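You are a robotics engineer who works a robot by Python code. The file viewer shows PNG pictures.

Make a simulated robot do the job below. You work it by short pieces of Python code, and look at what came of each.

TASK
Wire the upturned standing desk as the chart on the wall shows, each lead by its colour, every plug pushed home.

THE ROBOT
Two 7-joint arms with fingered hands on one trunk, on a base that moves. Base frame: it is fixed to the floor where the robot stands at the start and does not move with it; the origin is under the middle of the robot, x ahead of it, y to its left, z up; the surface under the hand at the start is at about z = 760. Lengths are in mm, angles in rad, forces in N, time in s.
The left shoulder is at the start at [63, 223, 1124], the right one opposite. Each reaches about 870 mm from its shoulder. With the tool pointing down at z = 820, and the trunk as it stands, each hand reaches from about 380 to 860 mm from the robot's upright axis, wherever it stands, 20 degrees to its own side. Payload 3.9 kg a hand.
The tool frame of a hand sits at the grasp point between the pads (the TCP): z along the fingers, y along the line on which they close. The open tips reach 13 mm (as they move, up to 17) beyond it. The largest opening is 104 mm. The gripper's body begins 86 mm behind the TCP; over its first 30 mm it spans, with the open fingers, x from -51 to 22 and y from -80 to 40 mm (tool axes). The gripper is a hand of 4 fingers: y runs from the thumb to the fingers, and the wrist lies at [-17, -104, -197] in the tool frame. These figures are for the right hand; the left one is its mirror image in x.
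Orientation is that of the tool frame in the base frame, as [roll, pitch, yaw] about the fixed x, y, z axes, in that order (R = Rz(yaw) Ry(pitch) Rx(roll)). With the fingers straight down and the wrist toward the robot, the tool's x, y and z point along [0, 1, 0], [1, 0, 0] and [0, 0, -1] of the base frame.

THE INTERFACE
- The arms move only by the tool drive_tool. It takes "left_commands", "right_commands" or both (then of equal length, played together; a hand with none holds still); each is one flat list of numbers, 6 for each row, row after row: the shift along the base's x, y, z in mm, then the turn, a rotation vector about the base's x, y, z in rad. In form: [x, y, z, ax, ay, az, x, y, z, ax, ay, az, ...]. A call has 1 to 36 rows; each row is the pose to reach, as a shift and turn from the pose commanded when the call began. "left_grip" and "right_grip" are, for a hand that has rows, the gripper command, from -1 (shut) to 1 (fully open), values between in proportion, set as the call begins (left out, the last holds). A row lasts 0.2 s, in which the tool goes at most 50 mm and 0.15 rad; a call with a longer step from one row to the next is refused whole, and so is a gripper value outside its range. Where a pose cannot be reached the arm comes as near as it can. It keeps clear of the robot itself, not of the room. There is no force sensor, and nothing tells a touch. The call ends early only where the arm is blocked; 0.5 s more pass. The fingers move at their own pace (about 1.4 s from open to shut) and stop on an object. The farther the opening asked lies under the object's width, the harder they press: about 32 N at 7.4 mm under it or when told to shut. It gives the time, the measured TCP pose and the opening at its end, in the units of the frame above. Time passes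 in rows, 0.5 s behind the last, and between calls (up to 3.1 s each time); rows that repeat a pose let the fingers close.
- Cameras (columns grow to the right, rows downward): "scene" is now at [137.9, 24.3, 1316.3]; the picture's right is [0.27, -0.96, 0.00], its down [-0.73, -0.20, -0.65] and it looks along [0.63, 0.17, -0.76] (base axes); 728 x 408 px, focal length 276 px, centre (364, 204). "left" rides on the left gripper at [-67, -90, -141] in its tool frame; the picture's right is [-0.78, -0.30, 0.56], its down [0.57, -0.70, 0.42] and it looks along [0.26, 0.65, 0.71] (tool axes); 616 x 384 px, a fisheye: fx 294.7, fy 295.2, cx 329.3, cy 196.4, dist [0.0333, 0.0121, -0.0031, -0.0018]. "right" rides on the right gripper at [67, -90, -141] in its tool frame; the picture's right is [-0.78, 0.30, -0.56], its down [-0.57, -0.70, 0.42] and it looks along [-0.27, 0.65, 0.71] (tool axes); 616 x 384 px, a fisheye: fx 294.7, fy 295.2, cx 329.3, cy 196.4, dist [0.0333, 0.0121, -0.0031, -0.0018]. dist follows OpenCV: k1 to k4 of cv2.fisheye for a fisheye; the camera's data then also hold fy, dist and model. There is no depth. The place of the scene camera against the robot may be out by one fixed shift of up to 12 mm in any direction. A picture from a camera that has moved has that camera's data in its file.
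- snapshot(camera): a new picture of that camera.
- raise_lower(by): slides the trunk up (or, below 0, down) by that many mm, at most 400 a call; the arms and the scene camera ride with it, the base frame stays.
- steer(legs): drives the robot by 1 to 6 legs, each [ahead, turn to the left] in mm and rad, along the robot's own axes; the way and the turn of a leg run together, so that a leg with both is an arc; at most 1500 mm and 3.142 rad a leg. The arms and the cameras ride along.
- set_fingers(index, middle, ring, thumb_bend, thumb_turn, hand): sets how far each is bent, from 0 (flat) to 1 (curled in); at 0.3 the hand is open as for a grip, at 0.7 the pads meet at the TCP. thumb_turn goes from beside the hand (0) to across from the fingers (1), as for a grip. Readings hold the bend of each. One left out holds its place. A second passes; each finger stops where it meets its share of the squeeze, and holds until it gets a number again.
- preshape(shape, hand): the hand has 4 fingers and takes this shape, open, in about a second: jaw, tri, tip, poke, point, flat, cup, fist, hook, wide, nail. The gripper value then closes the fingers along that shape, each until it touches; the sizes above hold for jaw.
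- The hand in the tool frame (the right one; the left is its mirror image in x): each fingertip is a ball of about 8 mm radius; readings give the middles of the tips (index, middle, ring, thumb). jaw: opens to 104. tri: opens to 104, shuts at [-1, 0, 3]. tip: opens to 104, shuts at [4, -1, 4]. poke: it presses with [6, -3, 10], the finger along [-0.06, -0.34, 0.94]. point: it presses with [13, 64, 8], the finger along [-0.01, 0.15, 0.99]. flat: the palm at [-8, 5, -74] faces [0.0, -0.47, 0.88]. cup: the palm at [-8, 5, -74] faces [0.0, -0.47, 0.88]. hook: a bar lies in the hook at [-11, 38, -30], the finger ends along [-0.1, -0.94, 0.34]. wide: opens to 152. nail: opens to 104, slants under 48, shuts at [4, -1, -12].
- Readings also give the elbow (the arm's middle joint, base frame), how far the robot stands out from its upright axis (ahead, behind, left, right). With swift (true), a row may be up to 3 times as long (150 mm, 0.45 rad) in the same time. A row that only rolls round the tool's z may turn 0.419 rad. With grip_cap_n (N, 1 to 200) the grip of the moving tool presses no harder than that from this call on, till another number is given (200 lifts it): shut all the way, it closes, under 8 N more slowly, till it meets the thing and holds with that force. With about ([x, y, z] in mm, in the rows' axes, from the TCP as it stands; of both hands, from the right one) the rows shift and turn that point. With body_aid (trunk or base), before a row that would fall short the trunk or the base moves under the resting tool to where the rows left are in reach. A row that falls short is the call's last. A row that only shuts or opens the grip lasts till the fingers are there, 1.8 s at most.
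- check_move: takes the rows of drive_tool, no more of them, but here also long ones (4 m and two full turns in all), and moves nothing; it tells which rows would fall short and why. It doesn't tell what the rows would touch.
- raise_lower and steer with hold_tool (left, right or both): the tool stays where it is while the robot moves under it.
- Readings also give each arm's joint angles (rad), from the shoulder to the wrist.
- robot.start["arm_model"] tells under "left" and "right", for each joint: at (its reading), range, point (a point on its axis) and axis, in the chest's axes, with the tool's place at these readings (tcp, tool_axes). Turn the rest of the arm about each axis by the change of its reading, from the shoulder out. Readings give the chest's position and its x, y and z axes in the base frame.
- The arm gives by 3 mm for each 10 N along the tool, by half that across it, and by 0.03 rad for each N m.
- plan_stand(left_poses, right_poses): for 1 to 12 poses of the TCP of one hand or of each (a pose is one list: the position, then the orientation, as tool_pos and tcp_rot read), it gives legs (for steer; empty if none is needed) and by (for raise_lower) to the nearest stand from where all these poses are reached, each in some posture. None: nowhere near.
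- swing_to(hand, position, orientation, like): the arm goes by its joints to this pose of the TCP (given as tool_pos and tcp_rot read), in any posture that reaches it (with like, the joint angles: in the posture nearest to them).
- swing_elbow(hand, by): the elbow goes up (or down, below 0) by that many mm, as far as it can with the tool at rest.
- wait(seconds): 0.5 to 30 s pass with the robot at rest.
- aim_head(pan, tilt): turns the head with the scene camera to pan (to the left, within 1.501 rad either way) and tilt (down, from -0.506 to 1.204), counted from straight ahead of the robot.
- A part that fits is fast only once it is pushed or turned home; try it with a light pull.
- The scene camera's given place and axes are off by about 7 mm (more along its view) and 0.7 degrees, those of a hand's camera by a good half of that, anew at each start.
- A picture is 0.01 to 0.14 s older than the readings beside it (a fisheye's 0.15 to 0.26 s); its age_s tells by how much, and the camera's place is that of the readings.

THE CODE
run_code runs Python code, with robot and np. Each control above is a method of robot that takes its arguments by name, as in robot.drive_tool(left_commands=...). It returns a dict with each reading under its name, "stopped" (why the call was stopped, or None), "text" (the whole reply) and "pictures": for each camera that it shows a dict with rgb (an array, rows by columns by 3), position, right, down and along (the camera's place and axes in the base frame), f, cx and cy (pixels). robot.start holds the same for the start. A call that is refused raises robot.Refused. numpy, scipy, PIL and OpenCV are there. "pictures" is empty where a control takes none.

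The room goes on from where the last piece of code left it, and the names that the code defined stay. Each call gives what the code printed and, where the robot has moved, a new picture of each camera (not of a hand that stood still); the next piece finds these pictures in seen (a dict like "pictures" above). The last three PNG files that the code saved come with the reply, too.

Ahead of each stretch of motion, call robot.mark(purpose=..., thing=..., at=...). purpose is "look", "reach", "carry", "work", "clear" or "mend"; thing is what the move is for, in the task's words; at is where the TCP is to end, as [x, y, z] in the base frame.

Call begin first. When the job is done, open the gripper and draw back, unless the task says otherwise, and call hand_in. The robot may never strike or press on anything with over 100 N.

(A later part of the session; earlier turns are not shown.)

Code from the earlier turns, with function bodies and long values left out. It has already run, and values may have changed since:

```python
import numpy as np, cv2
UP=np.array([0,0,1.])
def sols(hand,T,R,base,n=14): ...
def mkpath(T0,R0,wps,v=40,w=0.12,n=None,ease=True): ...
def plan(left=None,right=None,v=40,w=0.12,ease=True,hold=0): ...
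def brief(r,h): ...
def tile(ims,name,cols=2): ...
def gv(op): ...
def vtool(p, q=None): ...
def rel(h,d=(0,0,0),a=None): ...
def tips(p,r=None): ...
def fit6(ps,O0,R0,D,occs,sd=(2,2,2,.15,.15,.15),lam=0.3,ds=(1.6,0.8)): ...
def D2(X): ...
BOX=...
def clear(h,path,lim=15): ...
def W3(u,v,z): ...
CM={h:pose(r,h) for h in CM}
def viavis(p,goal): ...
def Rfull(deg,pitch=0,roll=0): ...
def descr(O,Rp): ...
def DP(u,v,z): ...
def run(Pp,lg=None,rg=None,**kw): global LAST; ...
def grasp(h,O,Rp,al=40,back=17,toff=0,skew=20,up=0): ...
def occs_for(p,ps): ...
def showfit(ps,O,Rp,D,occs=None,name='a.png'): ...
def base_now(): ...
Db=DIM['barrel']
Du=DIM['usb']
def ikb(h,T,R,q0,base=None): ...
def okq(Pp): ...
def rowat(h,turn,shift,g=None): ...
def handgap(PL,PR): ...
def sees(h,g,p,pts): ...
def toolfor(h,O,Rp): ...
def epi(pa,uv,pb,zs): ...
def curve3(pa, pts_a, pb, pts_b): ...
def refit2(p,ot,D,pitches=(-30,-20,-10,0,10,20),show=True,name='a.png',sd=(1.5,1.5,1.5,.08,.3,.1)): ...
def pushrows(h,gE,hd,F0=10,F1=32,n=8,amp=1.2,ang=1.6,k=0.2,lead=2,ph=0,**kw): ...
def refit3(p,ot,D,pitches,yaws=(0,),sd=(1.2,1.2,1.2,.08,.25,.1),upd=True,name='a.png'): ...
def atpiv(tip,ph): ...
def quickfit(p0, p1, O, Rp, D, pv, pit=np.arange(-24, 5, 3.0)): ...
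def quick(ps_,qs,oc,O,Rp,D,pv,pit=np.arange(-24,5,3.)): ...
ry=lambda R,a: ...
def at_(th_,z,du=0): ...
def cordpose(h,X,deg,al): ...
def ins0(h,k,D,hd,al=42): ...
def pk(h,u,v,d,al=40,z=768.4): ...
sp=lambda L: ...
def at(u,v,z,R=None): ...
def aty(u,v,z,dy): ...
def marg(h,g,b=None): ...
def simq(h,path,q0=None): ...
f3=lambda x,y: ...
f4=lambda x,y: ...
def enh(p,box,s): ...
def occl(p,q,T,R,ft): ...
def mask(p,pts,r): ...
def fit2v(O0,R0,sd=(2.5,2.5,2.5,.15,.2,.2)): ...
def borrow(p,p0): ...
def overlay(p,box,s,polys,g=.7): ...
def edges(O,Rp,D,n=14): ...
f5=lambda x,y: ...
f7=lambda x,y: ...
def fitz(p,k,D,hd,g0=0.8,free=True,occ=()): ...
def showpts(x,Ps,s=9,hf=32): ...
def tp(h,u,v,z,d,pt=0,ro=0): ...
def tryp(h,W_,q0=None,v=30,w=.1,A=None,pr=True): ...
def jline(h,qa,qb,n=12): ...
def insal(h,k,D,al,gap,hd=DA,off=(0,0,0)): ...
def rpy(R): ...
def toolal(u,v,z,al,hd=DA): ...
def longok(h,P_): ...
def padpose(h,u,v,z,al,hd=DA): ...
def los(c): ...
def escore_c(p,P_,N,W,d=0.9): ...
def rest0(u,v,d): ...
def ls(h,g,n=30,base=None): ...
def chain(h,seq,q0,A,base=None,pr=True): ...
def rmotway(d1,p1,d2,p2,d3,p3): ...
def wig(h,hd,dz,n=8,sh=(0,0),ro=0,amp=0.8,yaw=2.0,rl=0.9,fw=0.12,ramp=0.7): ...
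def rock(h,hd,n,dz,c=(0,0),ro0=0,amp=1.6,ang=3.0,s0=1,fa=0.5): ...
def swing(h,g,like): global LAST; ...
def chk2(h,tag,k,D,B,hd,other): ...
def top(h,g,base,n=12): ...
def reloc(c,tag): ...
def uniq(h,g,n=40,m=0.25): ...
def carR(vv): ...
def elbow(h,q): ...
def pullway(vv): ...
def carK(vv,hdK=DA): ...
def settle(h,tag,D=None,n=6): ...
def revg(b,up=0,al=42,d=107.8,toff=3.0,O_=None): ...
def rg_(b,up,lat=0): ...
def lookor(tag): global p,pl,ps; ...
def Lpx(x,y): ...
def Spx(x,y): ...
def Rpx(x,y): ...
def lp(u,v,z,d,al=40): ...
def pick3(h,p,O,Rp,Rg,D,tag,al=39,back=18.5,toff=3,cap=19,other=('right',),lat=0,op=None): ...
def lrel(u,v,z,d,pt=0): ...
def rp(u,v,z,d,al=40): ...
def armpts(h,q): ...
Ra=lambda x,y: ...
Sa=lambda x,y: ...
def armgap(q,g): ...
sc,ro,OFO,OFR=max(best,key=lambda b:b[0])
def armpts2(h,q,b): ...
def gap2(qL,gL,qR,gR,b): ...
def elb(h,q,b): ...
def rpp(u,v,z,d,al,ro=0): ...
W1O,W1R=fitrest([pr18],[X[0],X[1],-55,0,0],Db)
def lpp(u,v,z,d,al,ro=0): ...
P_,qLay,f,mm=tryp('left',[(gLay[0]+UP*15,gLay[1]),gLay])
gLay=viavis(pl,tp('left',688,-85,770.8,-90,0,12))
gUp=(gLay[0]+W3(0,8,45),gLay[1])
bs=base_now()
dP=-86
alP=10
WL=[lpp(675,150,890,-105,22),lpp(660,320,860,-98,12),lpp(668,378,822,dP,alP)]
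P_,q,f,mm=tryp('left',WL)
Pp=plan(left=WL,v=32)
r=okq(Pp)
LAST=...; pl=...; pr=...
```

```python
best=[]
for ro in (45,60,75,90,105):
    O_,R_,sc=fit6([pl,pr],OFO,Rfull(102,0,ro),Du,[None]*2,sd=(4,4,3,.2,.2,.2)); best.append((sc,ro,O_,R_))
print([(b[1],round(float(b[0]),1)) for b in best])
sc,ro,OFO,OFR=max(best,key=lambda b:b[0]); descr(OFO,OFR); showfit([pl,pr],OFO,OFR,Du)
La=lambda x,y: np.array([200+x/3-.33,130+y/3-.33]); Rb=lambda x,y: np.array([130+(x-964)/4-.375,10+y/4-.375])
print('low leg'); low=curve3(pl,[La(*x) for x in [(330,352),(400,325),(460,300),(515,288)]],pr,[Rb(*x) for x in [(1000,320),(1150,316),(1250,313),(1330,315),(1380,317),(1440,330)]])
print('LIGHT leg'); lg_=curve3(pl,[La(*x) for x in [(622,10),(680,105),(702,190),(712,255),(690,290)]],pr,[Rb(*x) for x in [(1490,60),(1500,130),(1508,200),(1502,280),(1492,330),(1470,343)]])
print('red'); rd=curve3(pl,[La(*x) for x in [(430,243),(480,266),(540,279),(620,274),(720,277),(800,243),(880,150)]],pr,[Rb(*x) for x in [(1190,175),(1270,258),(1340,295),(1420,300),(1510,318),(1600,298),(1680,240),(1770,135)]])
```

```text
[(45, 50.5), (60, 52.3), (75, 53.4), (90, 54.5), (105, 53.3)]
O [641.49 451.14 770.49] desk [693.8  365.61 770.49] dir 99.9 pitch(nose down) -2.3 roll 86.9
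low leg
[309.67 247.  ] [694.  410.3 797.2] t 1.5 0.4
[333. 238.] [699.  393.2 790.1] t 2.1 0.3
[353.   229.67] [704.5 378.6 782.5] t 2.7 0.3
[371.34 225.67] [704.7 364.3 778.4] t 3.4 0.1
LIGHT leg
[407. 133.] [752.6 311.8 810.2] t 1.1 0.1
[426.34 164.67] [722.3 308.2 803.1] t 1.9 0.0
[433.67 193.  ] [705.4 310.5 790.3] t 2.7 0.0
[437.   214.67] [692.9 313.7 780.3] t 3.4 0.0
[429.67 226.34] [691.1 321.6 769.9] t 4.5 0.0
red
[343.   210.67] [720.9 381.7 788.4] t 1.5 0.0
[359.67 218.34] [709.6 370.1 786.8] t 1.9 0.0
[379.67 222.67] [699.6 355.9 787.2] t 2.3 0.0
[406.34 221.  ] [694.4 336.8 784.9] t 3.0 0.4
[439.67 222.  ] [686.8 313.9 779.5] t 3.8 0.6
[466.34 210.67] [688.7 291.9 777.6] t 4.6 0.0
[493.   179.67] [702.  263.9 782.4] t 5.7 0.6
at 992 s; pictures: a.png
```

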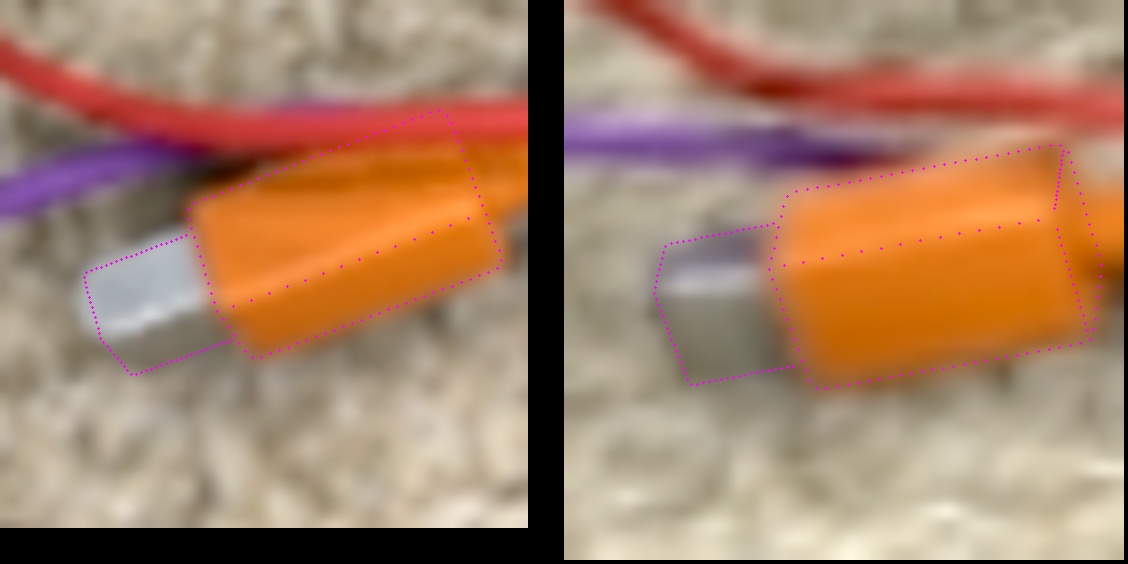

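```python
fi=np.array(LAST['left_fingertips'])[0]; Tv,Rv=vtool(pl); dV=Tv-CM['left'][0]
def byidx(u,v,z,d,al,ro):
    R=lpp(0,0,0,d,al,ro)[1]; return DP(u,v,z)-R@fi-dV,R
W_=[byidx(684,389,803,-84,10,6),byidx(684,389,780,-82,10,8),byidx(710,387,777.5,-82,10,8),byidx(712,372,776.5,-82,10,8),byidx(712,357,776,-82,10,8)]
print([D2(W_[-1][0]+dV+W_[-1][1]@t).round(1) for t in np.array(LAST['left_fingertips'])[::3]]); clear('left',W_,12)
tryp('left',W_); Pp=plan(left=W_,v=8,w=.05); r=okq(Pp); print(len(Pp['left']),r); assert r is True
run(Pp); LAST=robot.wait(seconds=0.5)
def look2(tag):
    global pl,pr
    pl=settle('left',tag); pr=settle('right',tag)
    tile([enh(pl,(230,120,470,340),4),enh(pr,(150,20,340,140),5)],'a.png',2); print([D2(t).round(1) for t in tips(pl,pl['r'])[::3]])
look2('o20')
```

```text
[array([712., 357., 776.]), array([670.1, 356.6, 769.8])]
clear left []
6 fail [0, 1] margin 0.10 worst 116 [-0.15  1.55 -1.12  1.95 -0.53 -0.86  2.76]
15 True
left pos [642.  448.1 776. ] err [1.85 1.05 1.26] rot err mrad [ 1. -0.  1.] open 24.6 idx [-8.8 19.4  4.4] thumb [  0.2 -20.2   2.7] elbow [430.5, 622.9, 1243.8] q [0.047, 1.59, -1.346, 1.955, -0.524, -0.876, 2.833] chest z 1265.3
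locate left 108 med px 0.07 1 dev [-0.4 -0.1 -0.5 -0.5  1.6  0.5] sd [0.07 0.1  0.1 ]
vis-cmd (u,v,z) [-0.42  0.59  2.72] rot mrad [0.8 0.8 0.5]
locate right 357 med px 0.08 1 dev [-0.4 -0.7  0.6  2.4 -1.4  0.9] sd [0.06 0.07 0.07]
vis-cmd (u,v,z) [-2.37  1.34  1.83] rot mrad [-3.4 -1.6  2.9]
[array([713.2, 358.3, 777.2]), array([672.1, 356.1, 772.5])]
at 996 s; pictures: scene, left, a.png
```

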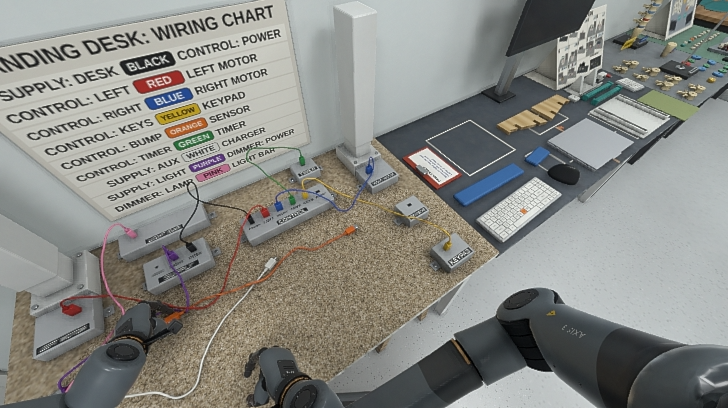

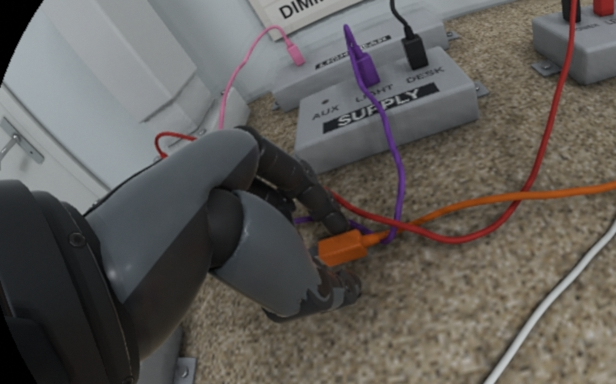

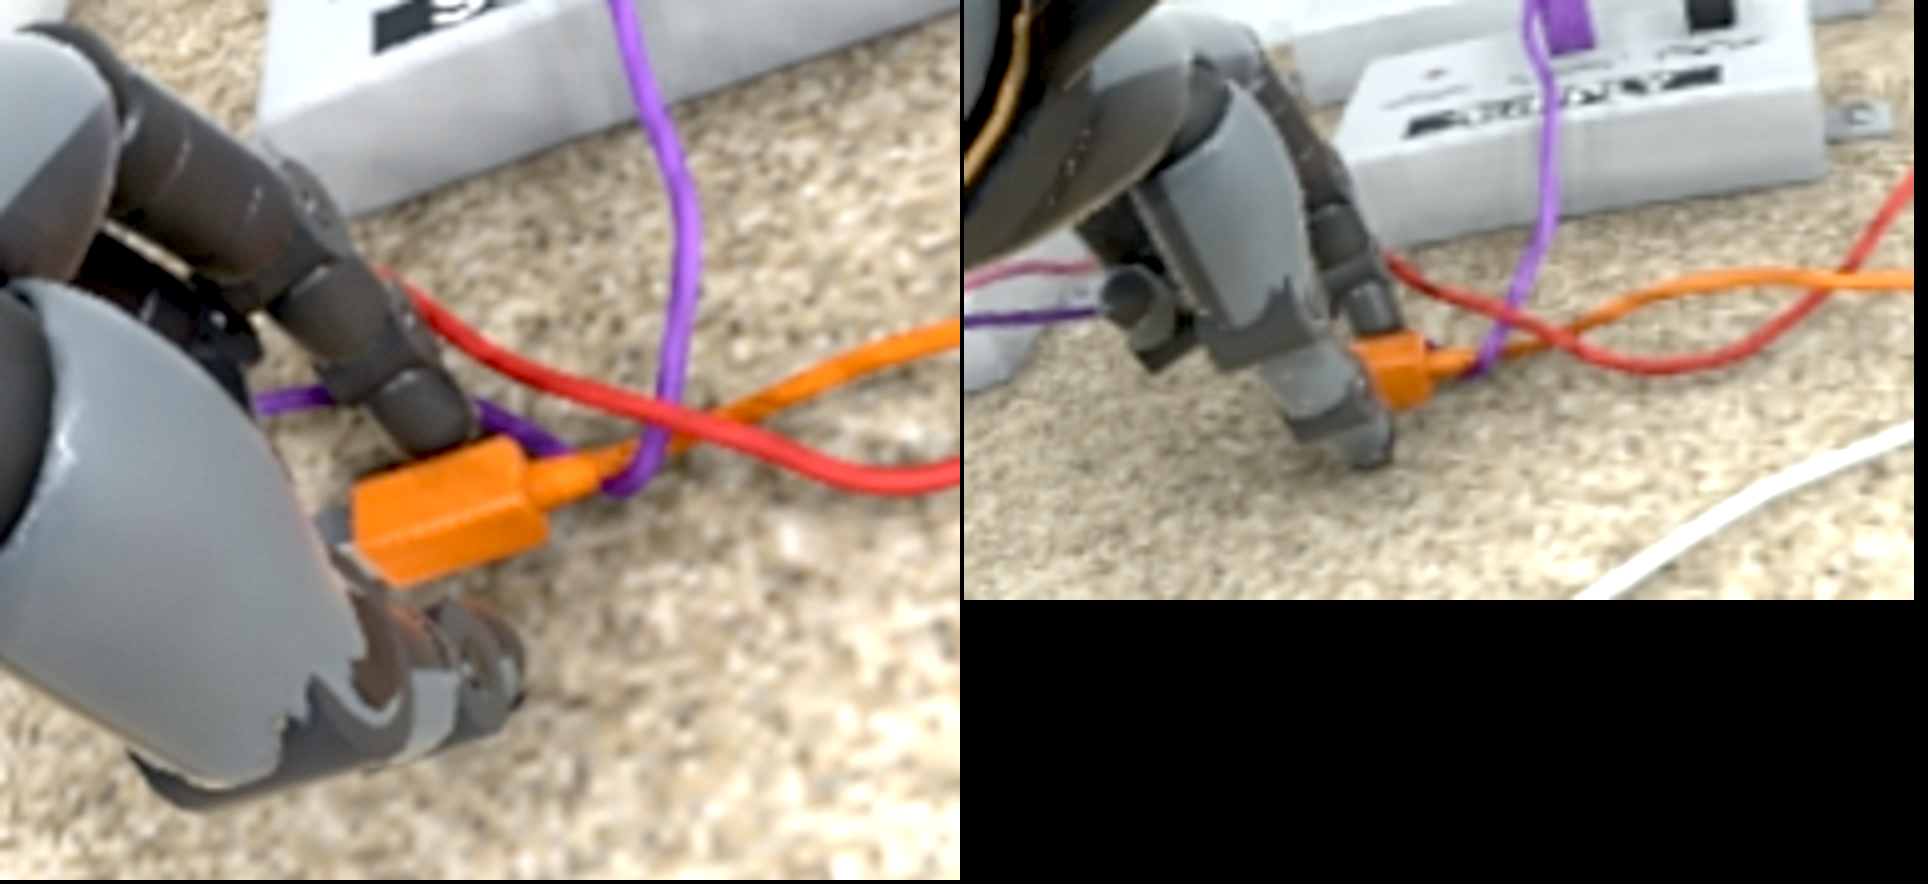

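```python
oc=occs_for(pl,[pl,pr]); best=[]
for ro in (60,75,90,105):
    O_,R_,sc=fit6([pl,pr],OFO+W3(2,0,4),Rfull(102,-8,ro),Du,oc,sd=(4,5,5,.2,.2,.2)); best.append((sc,ro,O_,R_))
print([(b[1],round(float(b[0]),1)) for b in best])
sc,ro,OFO,OFR=max(best,key=lambda b:b[0]); descr(OFO,OFR); showfit([pl,pr],OFO,OFR,Du,oc)
print(D2(OFO-OFR[:,0]*10))
```

```text
[(60, 51.5), (75, 52.3), (90, 53.8), (105, 45.1)]
O [643.65 457.47 773.32] desk [696.76 371.61 773.32] dir 103.6 pitch(nose down) -6.4 roll 82.4
[697.85 361.74 772.2 ]
at 996 s; pictures: a.png
```

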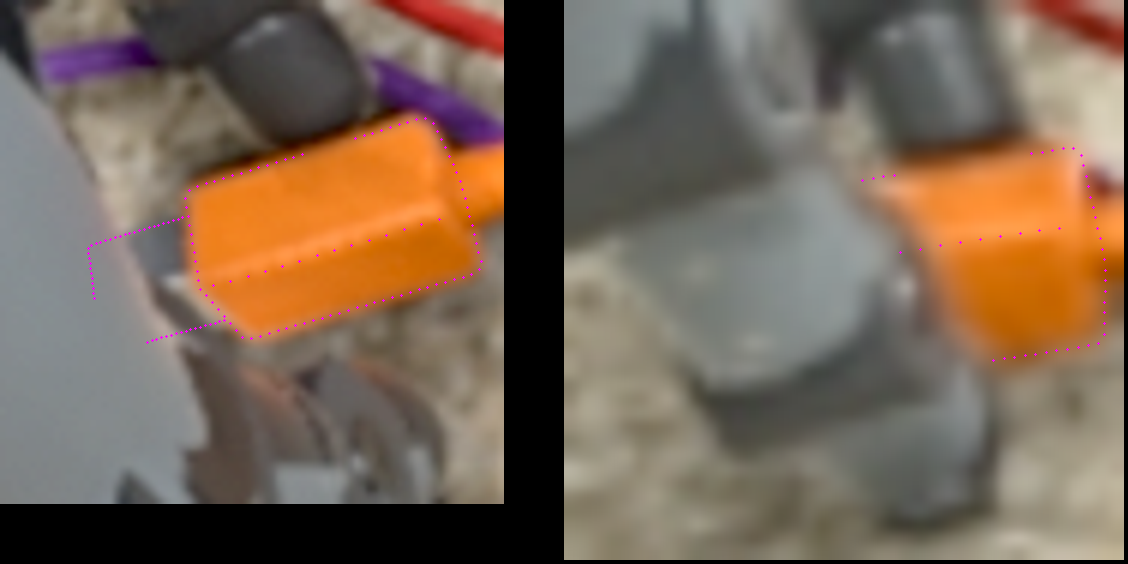

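```python
g=rowat('left',(0,4,0),(5,0.5,-1)); 
ft=np.array(LAST['left_fingertips']); print([D2(g[0]+dV+g[1]@t).round(1) for t in ft[::3]])
run({'left':[g]},lg=-1,grip_cap_n=12)
LAST=robot.wait(seconds=0.5); look2('o21')
```

```text
[array([717.7, 358.3, 772.7]), array([676.5, 356.2, 770.9])]
left pos [647.2 449.  774.6] err [1.95 0.79 0.86] rot err mrad [ 1.  5. -2.] open 9.7 idx [-8.4 10.4  5.2] thumb [  0.6 -17.2   2.8] elbow [433.4, 619.8, 1249.0] q [0.079, 1.611, -1.342, 1.958, -0.426, -0.792, 2.77] chest z 1265.6
locate left 107 med px 0.1 1 dev [-0.4  0.  -0.7  0.2 -0.1  0. ] sd [0.07 0.1  0.09]
vis-cmd (u,v,z) [-0.45  0.27  1.99] rot mrad [2.3 1.6 0.5]
locate right 366 med px 0.09 1 dev [1.4 0.3 0.9 1.3 0.7 2.1] sd [0.06 0.07 0.07]
vis-cmd (u,v,z) [-2.73  1.16  2.  ] rot mrad [-3.2 -1.3  2.7]
[array([707.3, 357. , 771.7]), array([682.1, 359.7, 772.2])]
at 998 s; pictures: scene, left, a.png
```

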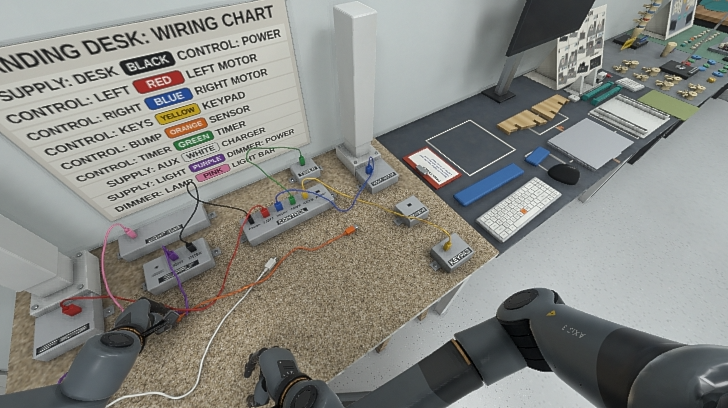

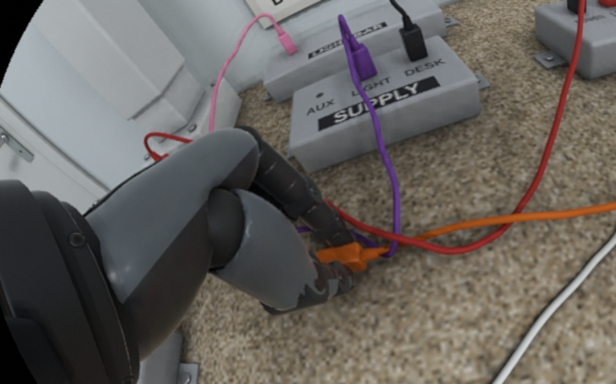

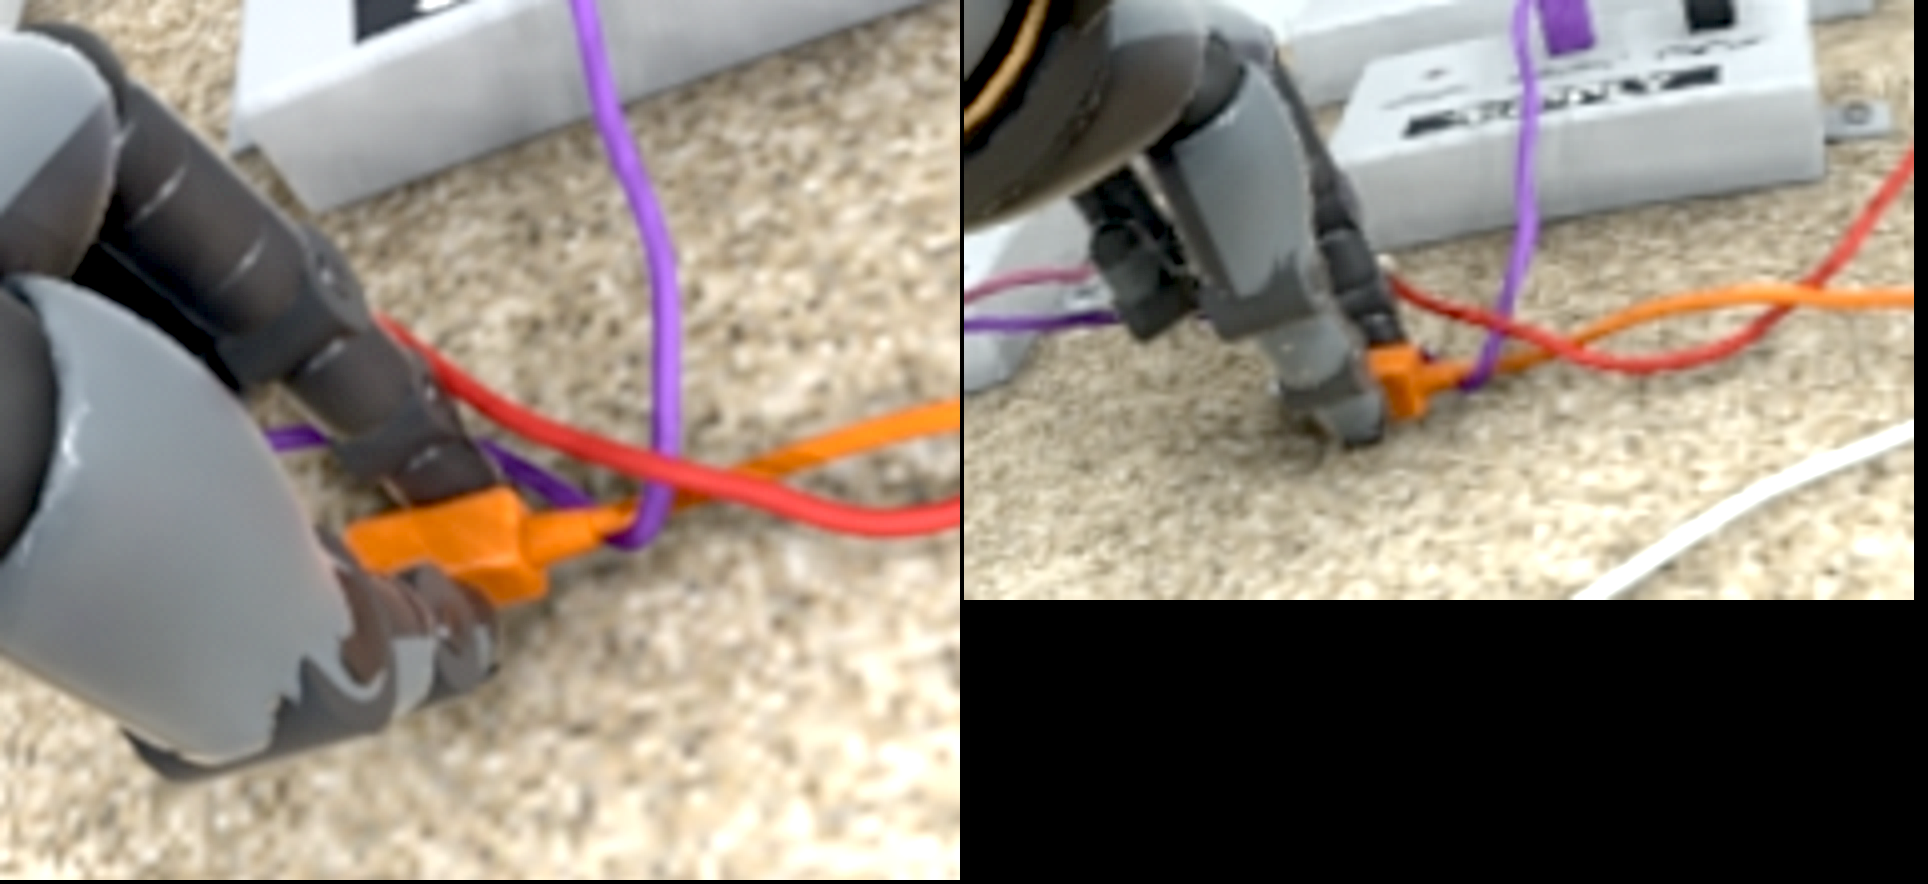

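```python
W_=[lpp(672,385,778,-76,8,3),lpp(662,412,790,-74,4,3),lpp(668,420,838,-78,-2,3)]
W_=[(w[0]-dV,w[1]) for w in W_]
tryp('left',W_); clear('left',W_,20); Pp=plan(left=W_,v=10,w=.05); r=okq(Pp); print(len(Pp['left']),r); assert r is True
robot.mark(purpose='mend',thing='lift the orange plug over the purple lead',at=[float(x) for x in lpp(742,385,776,-90,10)[0]])
run(Pp); LAST=robot.wait(seconds=0.5)
def look2(tag,bl=(230,120,530,360),br=(90,20,340,160)):
    global pl,pr
    pl=settle('left',tag); pr=settle('right',tag)
    tile([enh(pl,bl,3),enh(pr,br,4)],'a.png',2); print([D2(t).round(1) for t in tips(pl,pl['r'])[::3]])
look2('o22')
```

```text
6 fail [] margin 0.19 worst 134 [ 0.04  1.9  -1.36  2.25 -0.24 -0.95  2.65]
clear left []
14 True
left pos [608.1 505.5 841. ] err [-0.79 -0.01  0.03] rot err mrad [-0.  5. -1.] open 1.6 idx [-6.5  7.5  5.4] thumb [  1.5 -14.7   3.4] elbow [422.4, 615.5, 1330.1] q [0.021, 1.899, -1.339, 2.251, -0.234, -0.951, 2.641] chest z 1265.6
locate left 111 med px 0.11 1 dev [ 0.4  0.2 -0.5  0.1 -1.4 -0.3] sd [0.11 0.12 0.14]
vis-cmd (u,v,z) [-1.17  0.17  1.61] rot mrad [-1.8  4.6  2. ]
locate right 423 med px 0.09 0 dev [1.2 0.4 0.9 1.3 0.6 2.1] sd [0.05 0.07 0.07]
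vis-cmd (u,v,z) [-2.58  1.29  1.92] rot mrad [-3.3 -1.2  2.7]
[array([676.8, 420.3, 837.7]), array([653.1, 420.7, 838. ])]
at 1002 s; pictures: scene, left
```

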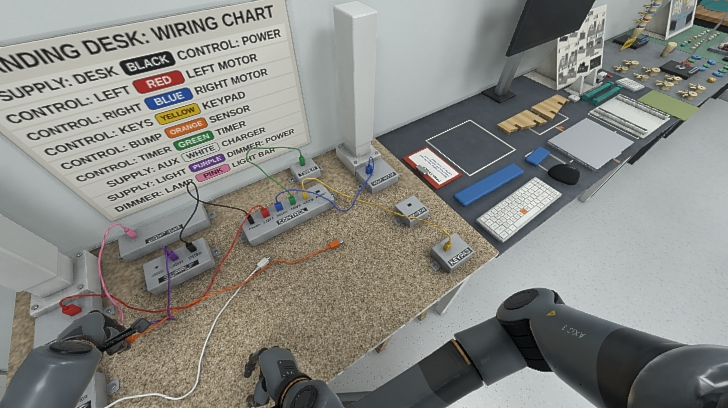

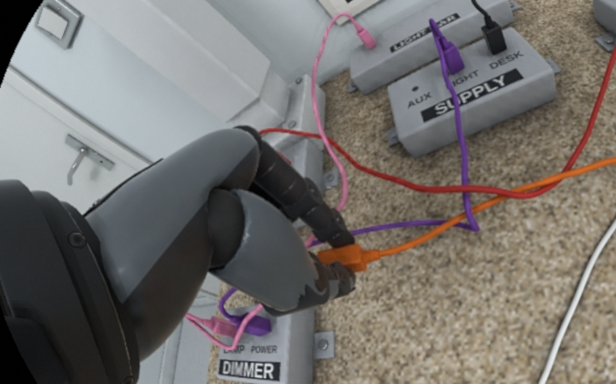

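```python
tile([enh(pl,(230,100,580,300),4)],'a.png',1); tile([enh(pr,(70,10,380,160),5)],'b.png',1)
```

```text
at 1002 s; pictures: a.png, b.png
```

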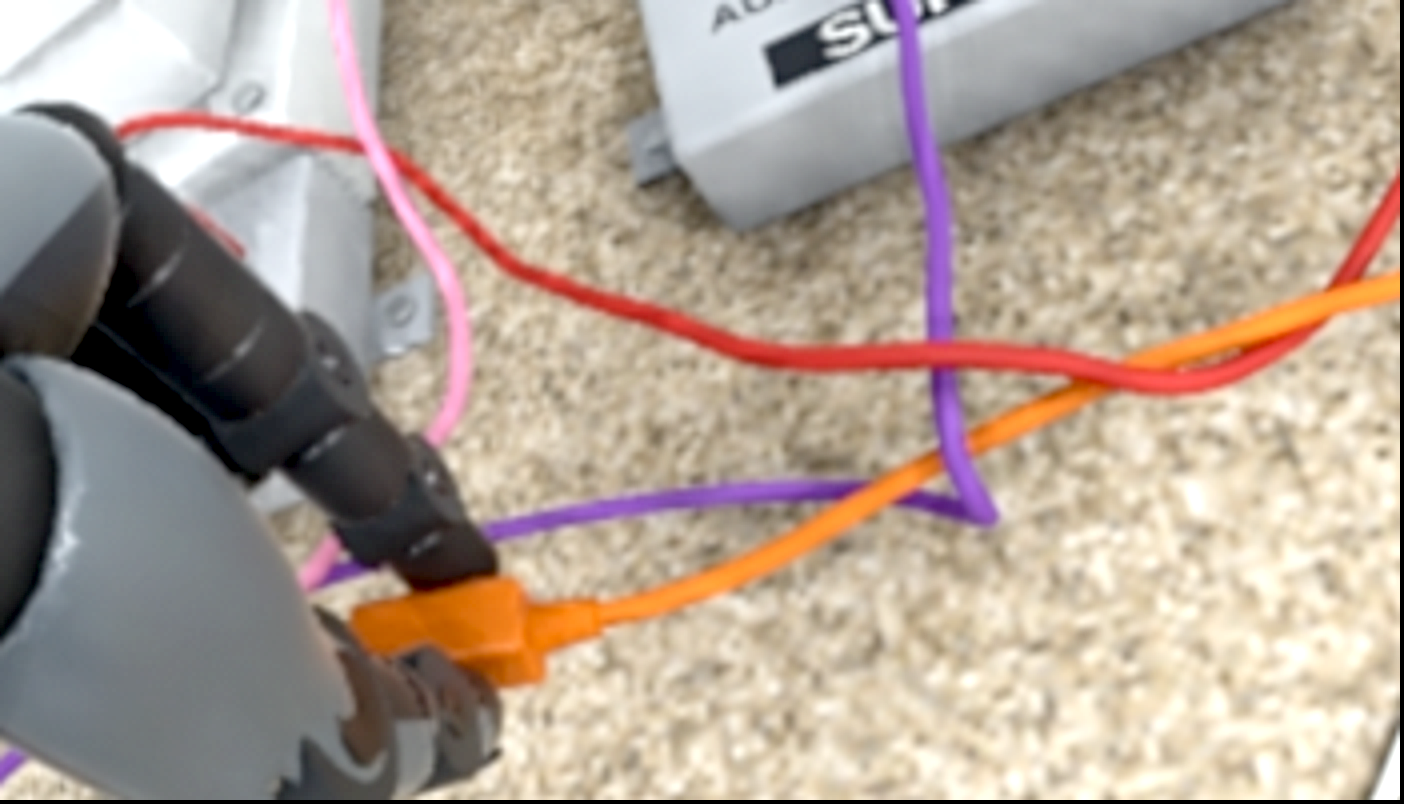

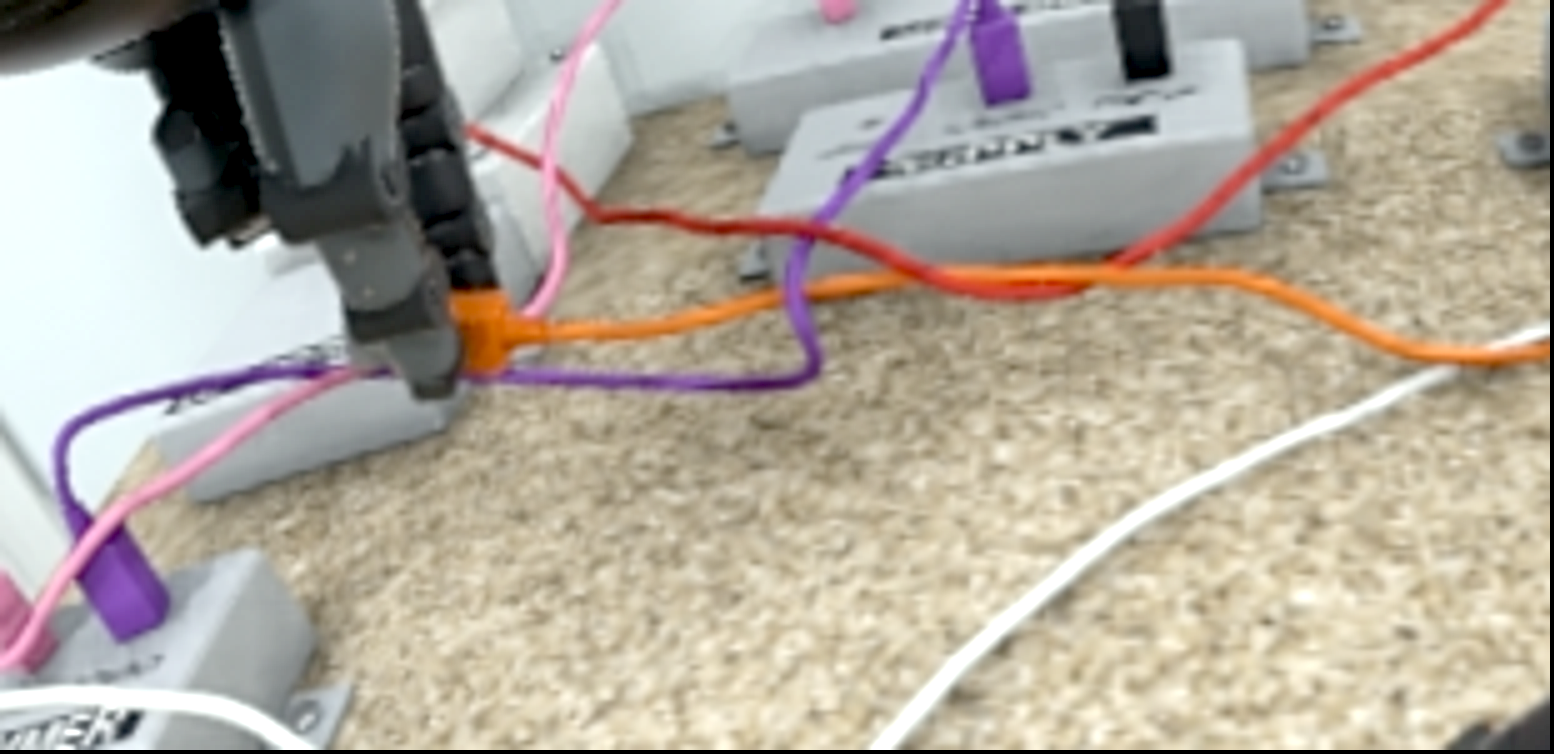

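```python
La=lambda x,y: np.array([230+x/4-.375,100+y/4-.375]); Rb=lambda x,y: np.array([70+x/5-.4,10+y/5-.4])
print('low leg'); low=curve3(pl,[La(*x) for x in [(335,575),(500,530),(650,502),(820,490),(985,517)]],pr,[Rb(*x) for x in [(150,395),(280,372),(400,372),(520,377),(650,383),(780,383),(812,372)]])
print('LIGHT leg'); lg_=curve3(pl,[La(*x) for x in [(905,20),(932,200),(940,330),(952,450)]],pr,[Rb(*x) for x in [(965,10),(915,100),(860,175),(810,240),(793,280),(812,350)]])
print('red'); rd=curve3(pl,[La(*x) for x in [(400,160),(520,270),(660,318),(780,357),(940,352),(1160,382),(1300,330),(1390,195)]],pr,[Rb(*x) for x in [(470,130),(550,170),(595,212),(720,228),(820,232),(920,272),(1020,295),(1120,260),(1230,190),(1350,90)]])
print('pink'); pk=curve3(pl,[La(*x) for x in [(345,30),(385,170),(455,300),(450,410),(322,565)]],pr,[Rb(*x) for x in [(610,5),(565,90),(550,170),(558,260),(535,310),(340,380),(230,440)]])
print('orange'); og=curve3(pl,[La(*x) for x in [(620,610),(760,560),(900,485),(1050,405),(1200,345),(1380,292)]],pr,[Rb(*x) for x in [(560,332),(670,325),(790,297),(900,278),(1050,272),(1220,277),(1300,300)]])
```

```text
low leg
[313.38 243.38] [695.8 461.2 816.9] t 2.0 0.1
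[354.62 232.12] [702.9 432.3 802.4] t 3.0 0.4
[392.12 225.12] [704.3 404.4 792.4] t 3.8 0.0
[434.62 222.12] [697.  372.5 788.9] t 4.7 0.4
[475.88 228.88] [676.6 344.7 799. ] t 6.0 3.0
LIGHT leg
[455.88 104.62] [758.2 326.8 827.6] t 1.2 0.4
[462.62 149.62] [718.4 334.5 826.4] t 2.1 0.0
[464.62 182.12] [695.4 339.9 825.7] t 2.9 0.3
[467.62 212.12] [680.3 344.2 817.4] t 4.2 0.0
red
[329.62 139.62] [803.7 447.6 815.4] t 1.3 0.0
[359.62 167.12] [741.7 410.9 826. ] t 2.0 0.4
[394.62 179.12] [715.2 382.7 829. ] t 2.6 1.0
[424.62 188.88] [697.4 363.5 831.3] t 3.0 0.8
[464.62 187.62] [689.7 340.7 828.8] t 3.8 0.3
[519.62 195.12] [679.5 312.2 816.5] t 5.1 0.6
[554.62 182.12] [684.9 287.6 806. ] t 6.3 0.0
[577.12 148.38] [701.  263.9 805.7] t 7.3 0.5
pink
[315.88 107.12] [834.9 449.4 836.7] t 1.0 0.3
[325.88 142.12] [816.9 460.6 804.8] t 2.4 0.0
[343.38 174.62] [759.6 437.9 807.7] t 3.0 0.0
[342.12 202.12] [732.1 440.5 806.5] t 4.1 0.3
[310.12 240.88] [697.5 463.2 819.1] t 4.8 0.9
orange
[384.62 252.12] [666.  395.8 829. ] t 0.0 0.3
[419.62 239.62] [670.4 375.2 822.5] t 0.9 0.0
[454.62 220.88] [676.8 352.9 819. ] t 1.7 0.3
[492.12 200.88] [682.7 328.5 815.7] t 2.7 0.6
[529.62 185.88] [685.7 303.9 811.4] t 3.5 0.6
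[574.62 172.62] [685.7 273.6 806.2] t 4.3 0.6
at 1002 s; pictures: none, as the robot has not moved
```

```python
W_=[lpp(678,412,820,-82,0,3),lpp(722,402,815,-92,2,3),lpp(742,390,792,-100,6,3),lpp(748,380,778,-102,8,3)]
W_=[(w[0]-dV,w[1]) for w in W_]
tryp('left',W_); clear('left',W_,20); Pp=plan(left=W_,v=10,w=.05); r=okq(Pp); print(len(Pp['left']),r); assert r is True
run(Pp); LAST=robot.wait(seconds=0.5)
look2('o23'); tile([enh(pl,(230,100,616,384),4)],'a.png',1); tile([enh(pr,(70,10,380,160),5)],'b.png',1)
```

```text
7 fail [] margin 0.10 worst 114 [-0.01  1.64 -1.13  1.68 -0.85 -0.33  2.9 ]
clear left [(-1.9, ('idxDIP', 'SUPPLY'), 3), (8.0, ('midPIP', 'SUPPLY'), 3), (9.7, ('idxPIP', 'SUPPLY'), 3)]
14 True
left pos [695.1 477.9 780.1] err [-0.01  1.17 -0.14] rot err mrad [6. 1. 4.] open 1.6 idx [-6.5  7.5  5.4] thumb [  1.5 -14.7   3.4] elbow [434.7, 622.7, 1261.3] q [0.035, 1.646, -1.18, 1.686, -0.827, -0.346, 2.892] chest z 1265.6
locate left 86 med px 0.08 1 dev [-0.3  0.5  0.5 -0.2  1.1  0.5] sd [0.1  0.13 0.13]
vis-cmd (u,v,z) [-1.42  0.63  1.21] rot mrad [6.  1.  4.4]
locate right 385 med px 0.08 1 dev [1.3 0.4 0.9 1.3 0.7 2.1] sd [0.05 0.07 0.07]
vis-cmd (u,v,z) [-2.6   1.35  1.91] rot mrad [-3.4 -1.2  2.7]
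[array([755.9, 376.9, 777.4]), array([734.4, 387. , 777.2])]
at 1006 s; pictures: scene, left, a.png, b.png
```

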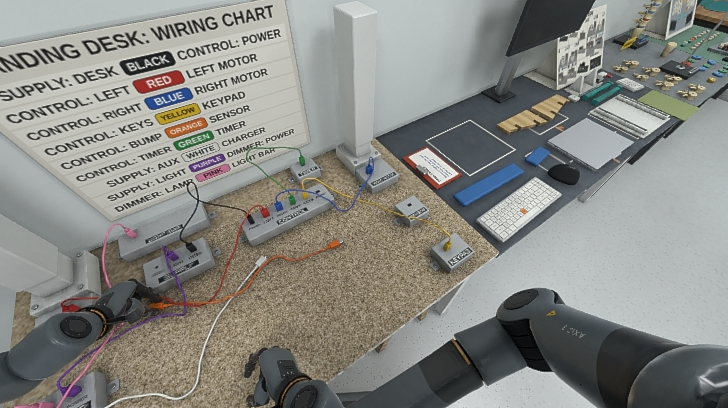

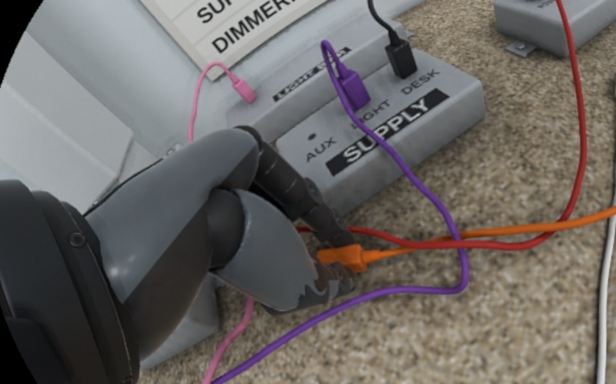

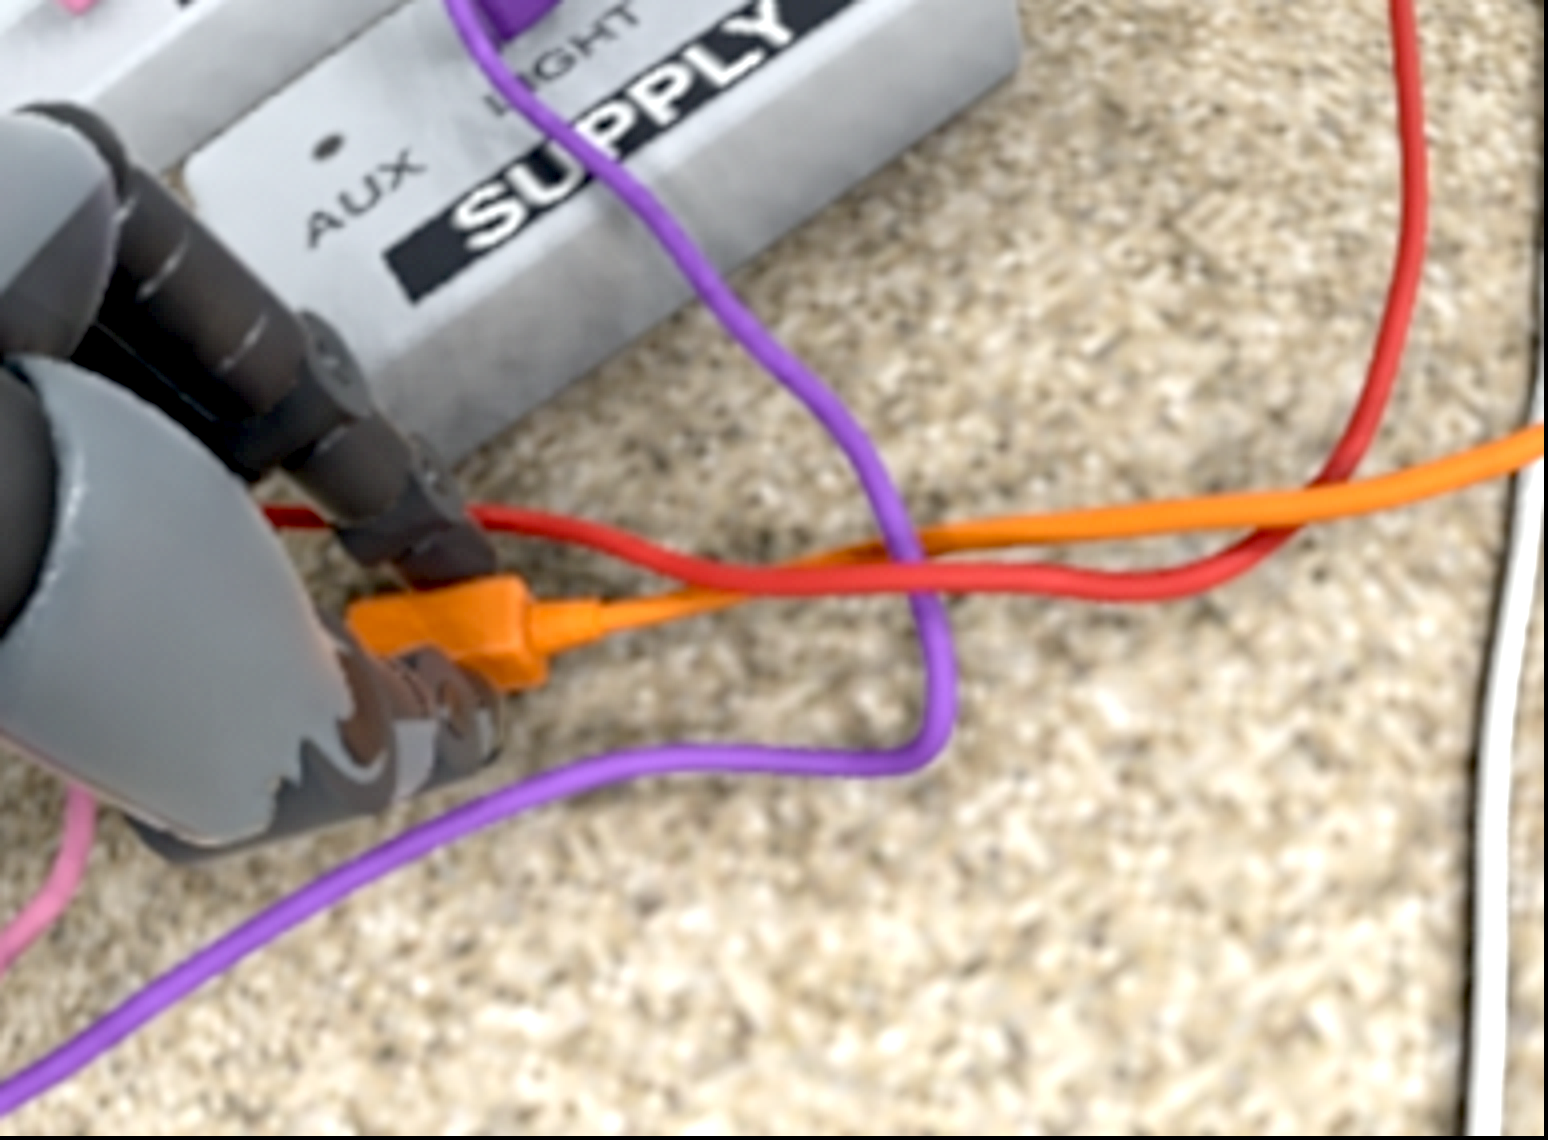

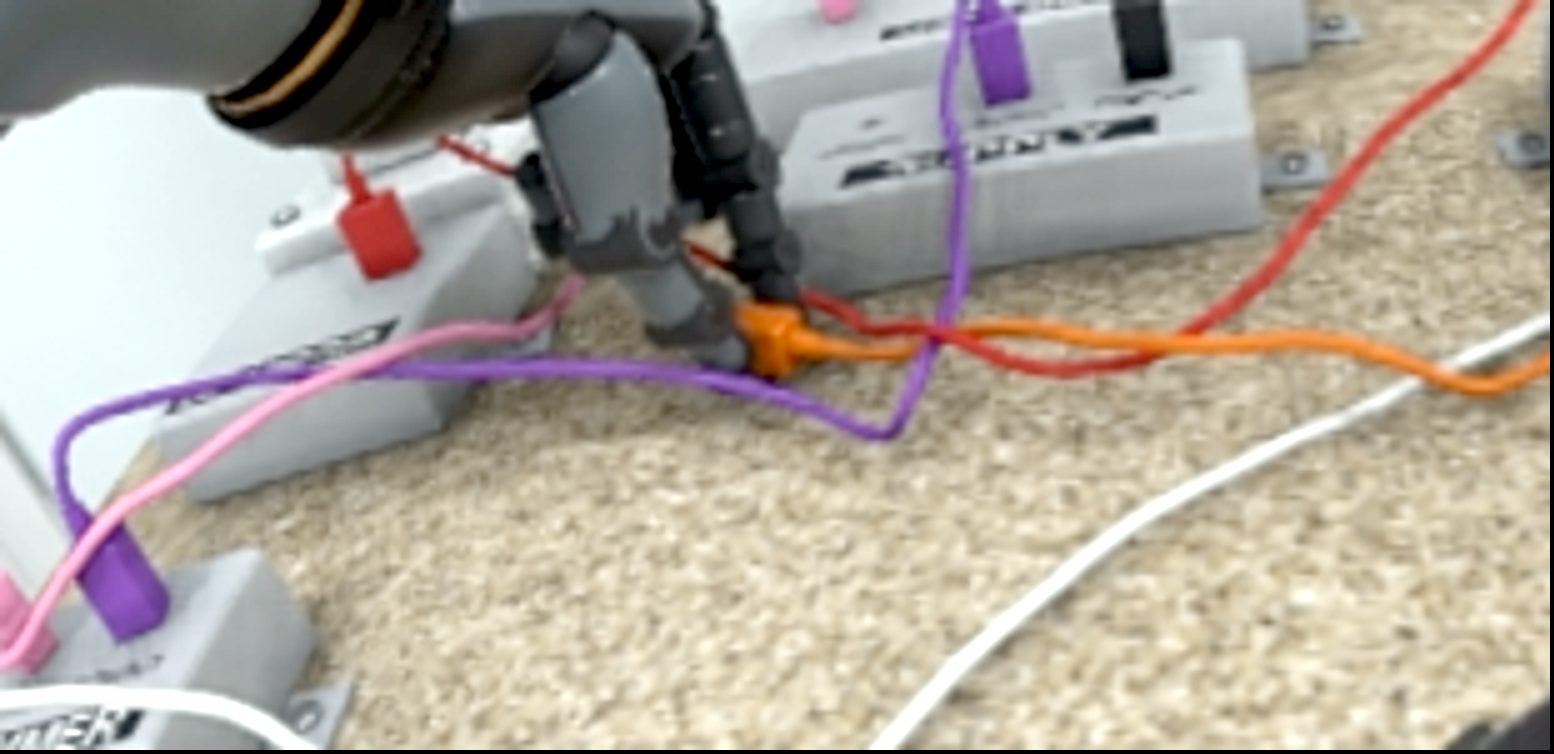

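```python
print('LIGHT leg'); lg_=curve3(pl,[La(*x) for x in [(600,160),(740,325),(850,440),(905,550),(940,680),(925,755)]],pr,[Rb(*x) for x in [(955,20),(948,120),(960,200),(955,290),(935,345),(910,400),(888,434)]])
print('red'); rd=curve3(pl,[La(*x) for x in [(290,517),(490,518),(600,535),(720,577),(920,577),(1160,588),(1290,525),(1380,390),(1415,200)]],pr,[Rb(*x) for x in [(690,250),(730,268),(810,300),(865,328),(940,330),(1050,370),(1140,360),(1220,312),(1320,205),(1420,105)]])
print('orange'); og=curve3(pl,[La(*x) for x in [(620,612),(740,590),(900,545),(1100,520),(1310,503),(1500,450)]],pr,[Rb(*x) for x in [(830,347),(900,350),(970,330),(1040,328),(1180,345),(1340,345),(1480,385)]])
```

```text
LIGHT leg
[379.62 139.62] [782.9 321.8 805.4] t 1.4 0.3
[414.62 180.88] [752.8 320.1 790.9] t 2.4 0.1
[442.12 209.62] [728.1 318.7 788.3] t 3.0 0.1
[455.88 237.12] [712.  321.7 784.8] t 3.7 0.2
[464.62 269.62] [696.9 327.6 778.6] t 4.7 0.0
[460.88 288.38] [691.7 334.1 772.1] t 5.6 0.2
red
[302.12 228.88] [776.3 395.1 785.6] t 0.9 0.0
[352.12 229.12] [760.9 367.7 775.5] t 2.1 0.3
[379.62 233.38] [748.5 354.4 772.6] t 2.8 0.0
[409.62 243.88] [726.  343.4 781.6] t 3.1 0.4
[459.62 243.88] [706.2 323.3 788.4] t 3.8 0.5
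[519.62 246.62] [686.2 301.3 788.6] t 4.6 0.1
[552.12 230.88] [682.8 281.3 783.9] t 5.5 0.1
[574.62 197.12] [687.2 259.7 786.2] t 6.5 0.7
[583.38 149.62] [699.9 238.7 795.2] t 7.4 1.0
orange
[384.62 252.62] [735.  357.9 773.2] t 0.1 0.2
[414.62 247.12] [726.5 341.7 774.1] t 0.8 0.1
[454.62 235.88] [714.8 321.1 780.8] t 1.7 0.2
[504.62 229.62] [697.4 301.4 789.4] t 2.6 0.5
[557.12 225.38] [680.8 282.4 794.3] t 3.3 0.0
[604.62 212.12] [669.5 258.8 793.6] t 4.0 0.1
at 1006 s; pictures: none, as the robot has not moved
```

```python
g0=rel('left',W3(-1.5,0,-5.5)); g1=(g0[0]+W3(-2,0,28),g0[1]); g2=(g0[0]+W3(-12,12,75),g0[1])
P_=[g0,g0]; run({'left':P_})
P_=[g0,g0]+mkpath(*g0,[g1],5,.1,ease=False)+mkpath(*g1,[g2],14,.1); r=okq({'left':P_}); print(r); assert r is True
robot.mark(purpose='clear',thing='let go of the freed orange plug',at=[float(x) for x in g2[0]])
run({'left':P_},lg=gv(19)); LAST=robot.wait(seconds=0.5)
look2('o24'); tile([enh(pl,(230,100,616,384),4)],'a.png',1); tile([enh(pr,(70,10,380,160),5)],'b.png',1)
```

```text
left pos [694.8 477.6 775.5] err [1.18 1.06 0.76] rot err mrad [6. 1. 2.] open 1.4 idx [-6.5  7.5  5.4] thumb [  1.5 -14.7   3.4] elbow [433.7, 622.1, 1255.9] q [0.033, 1.63, -1.18, 1.674, -0.833, -0.349, 2.89] chest z 1265.6
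True
left pos [679.4 486.8 849.2] err [-0.79 -0.11 -0.54] rot err mrad [-2.  4.  4.] open 20.5 idx [-7.9 17.1  2.9] thumb [ -0.4 -19.1   3.3] elbow [416.0, 620.9, 1332.0] q [-0.733, 1.874, -0.394, 1.847, -0.859, -0.311, 3.026] chest z 1266.1
locate left 131 med px 0.08 1 dev [ 0.3 -0.4 -0.7 -1.2  0.7 -0.1] sd [0.14 0.16 0.13]
vis-cmd (u,v,z) [-1.26 -0.51  1.01] rot mrad [-1.5  4.7  4. ]
locate right 388 med px 0.09 1 dev [1.4 0.4 0.9 1.1 0.6 2.1] sd [0.05 0.07 0.07]
vis-cmd (u,v,z) [-2.54  1.29  1.92] rot mrad [-3.5 -1.2  2.7]
[array([751.9, 385.9, 849.8]), array([716.5, 396.4, 846.8])]
at 1011 s; pictures: scene, left, a.png, b.png
```

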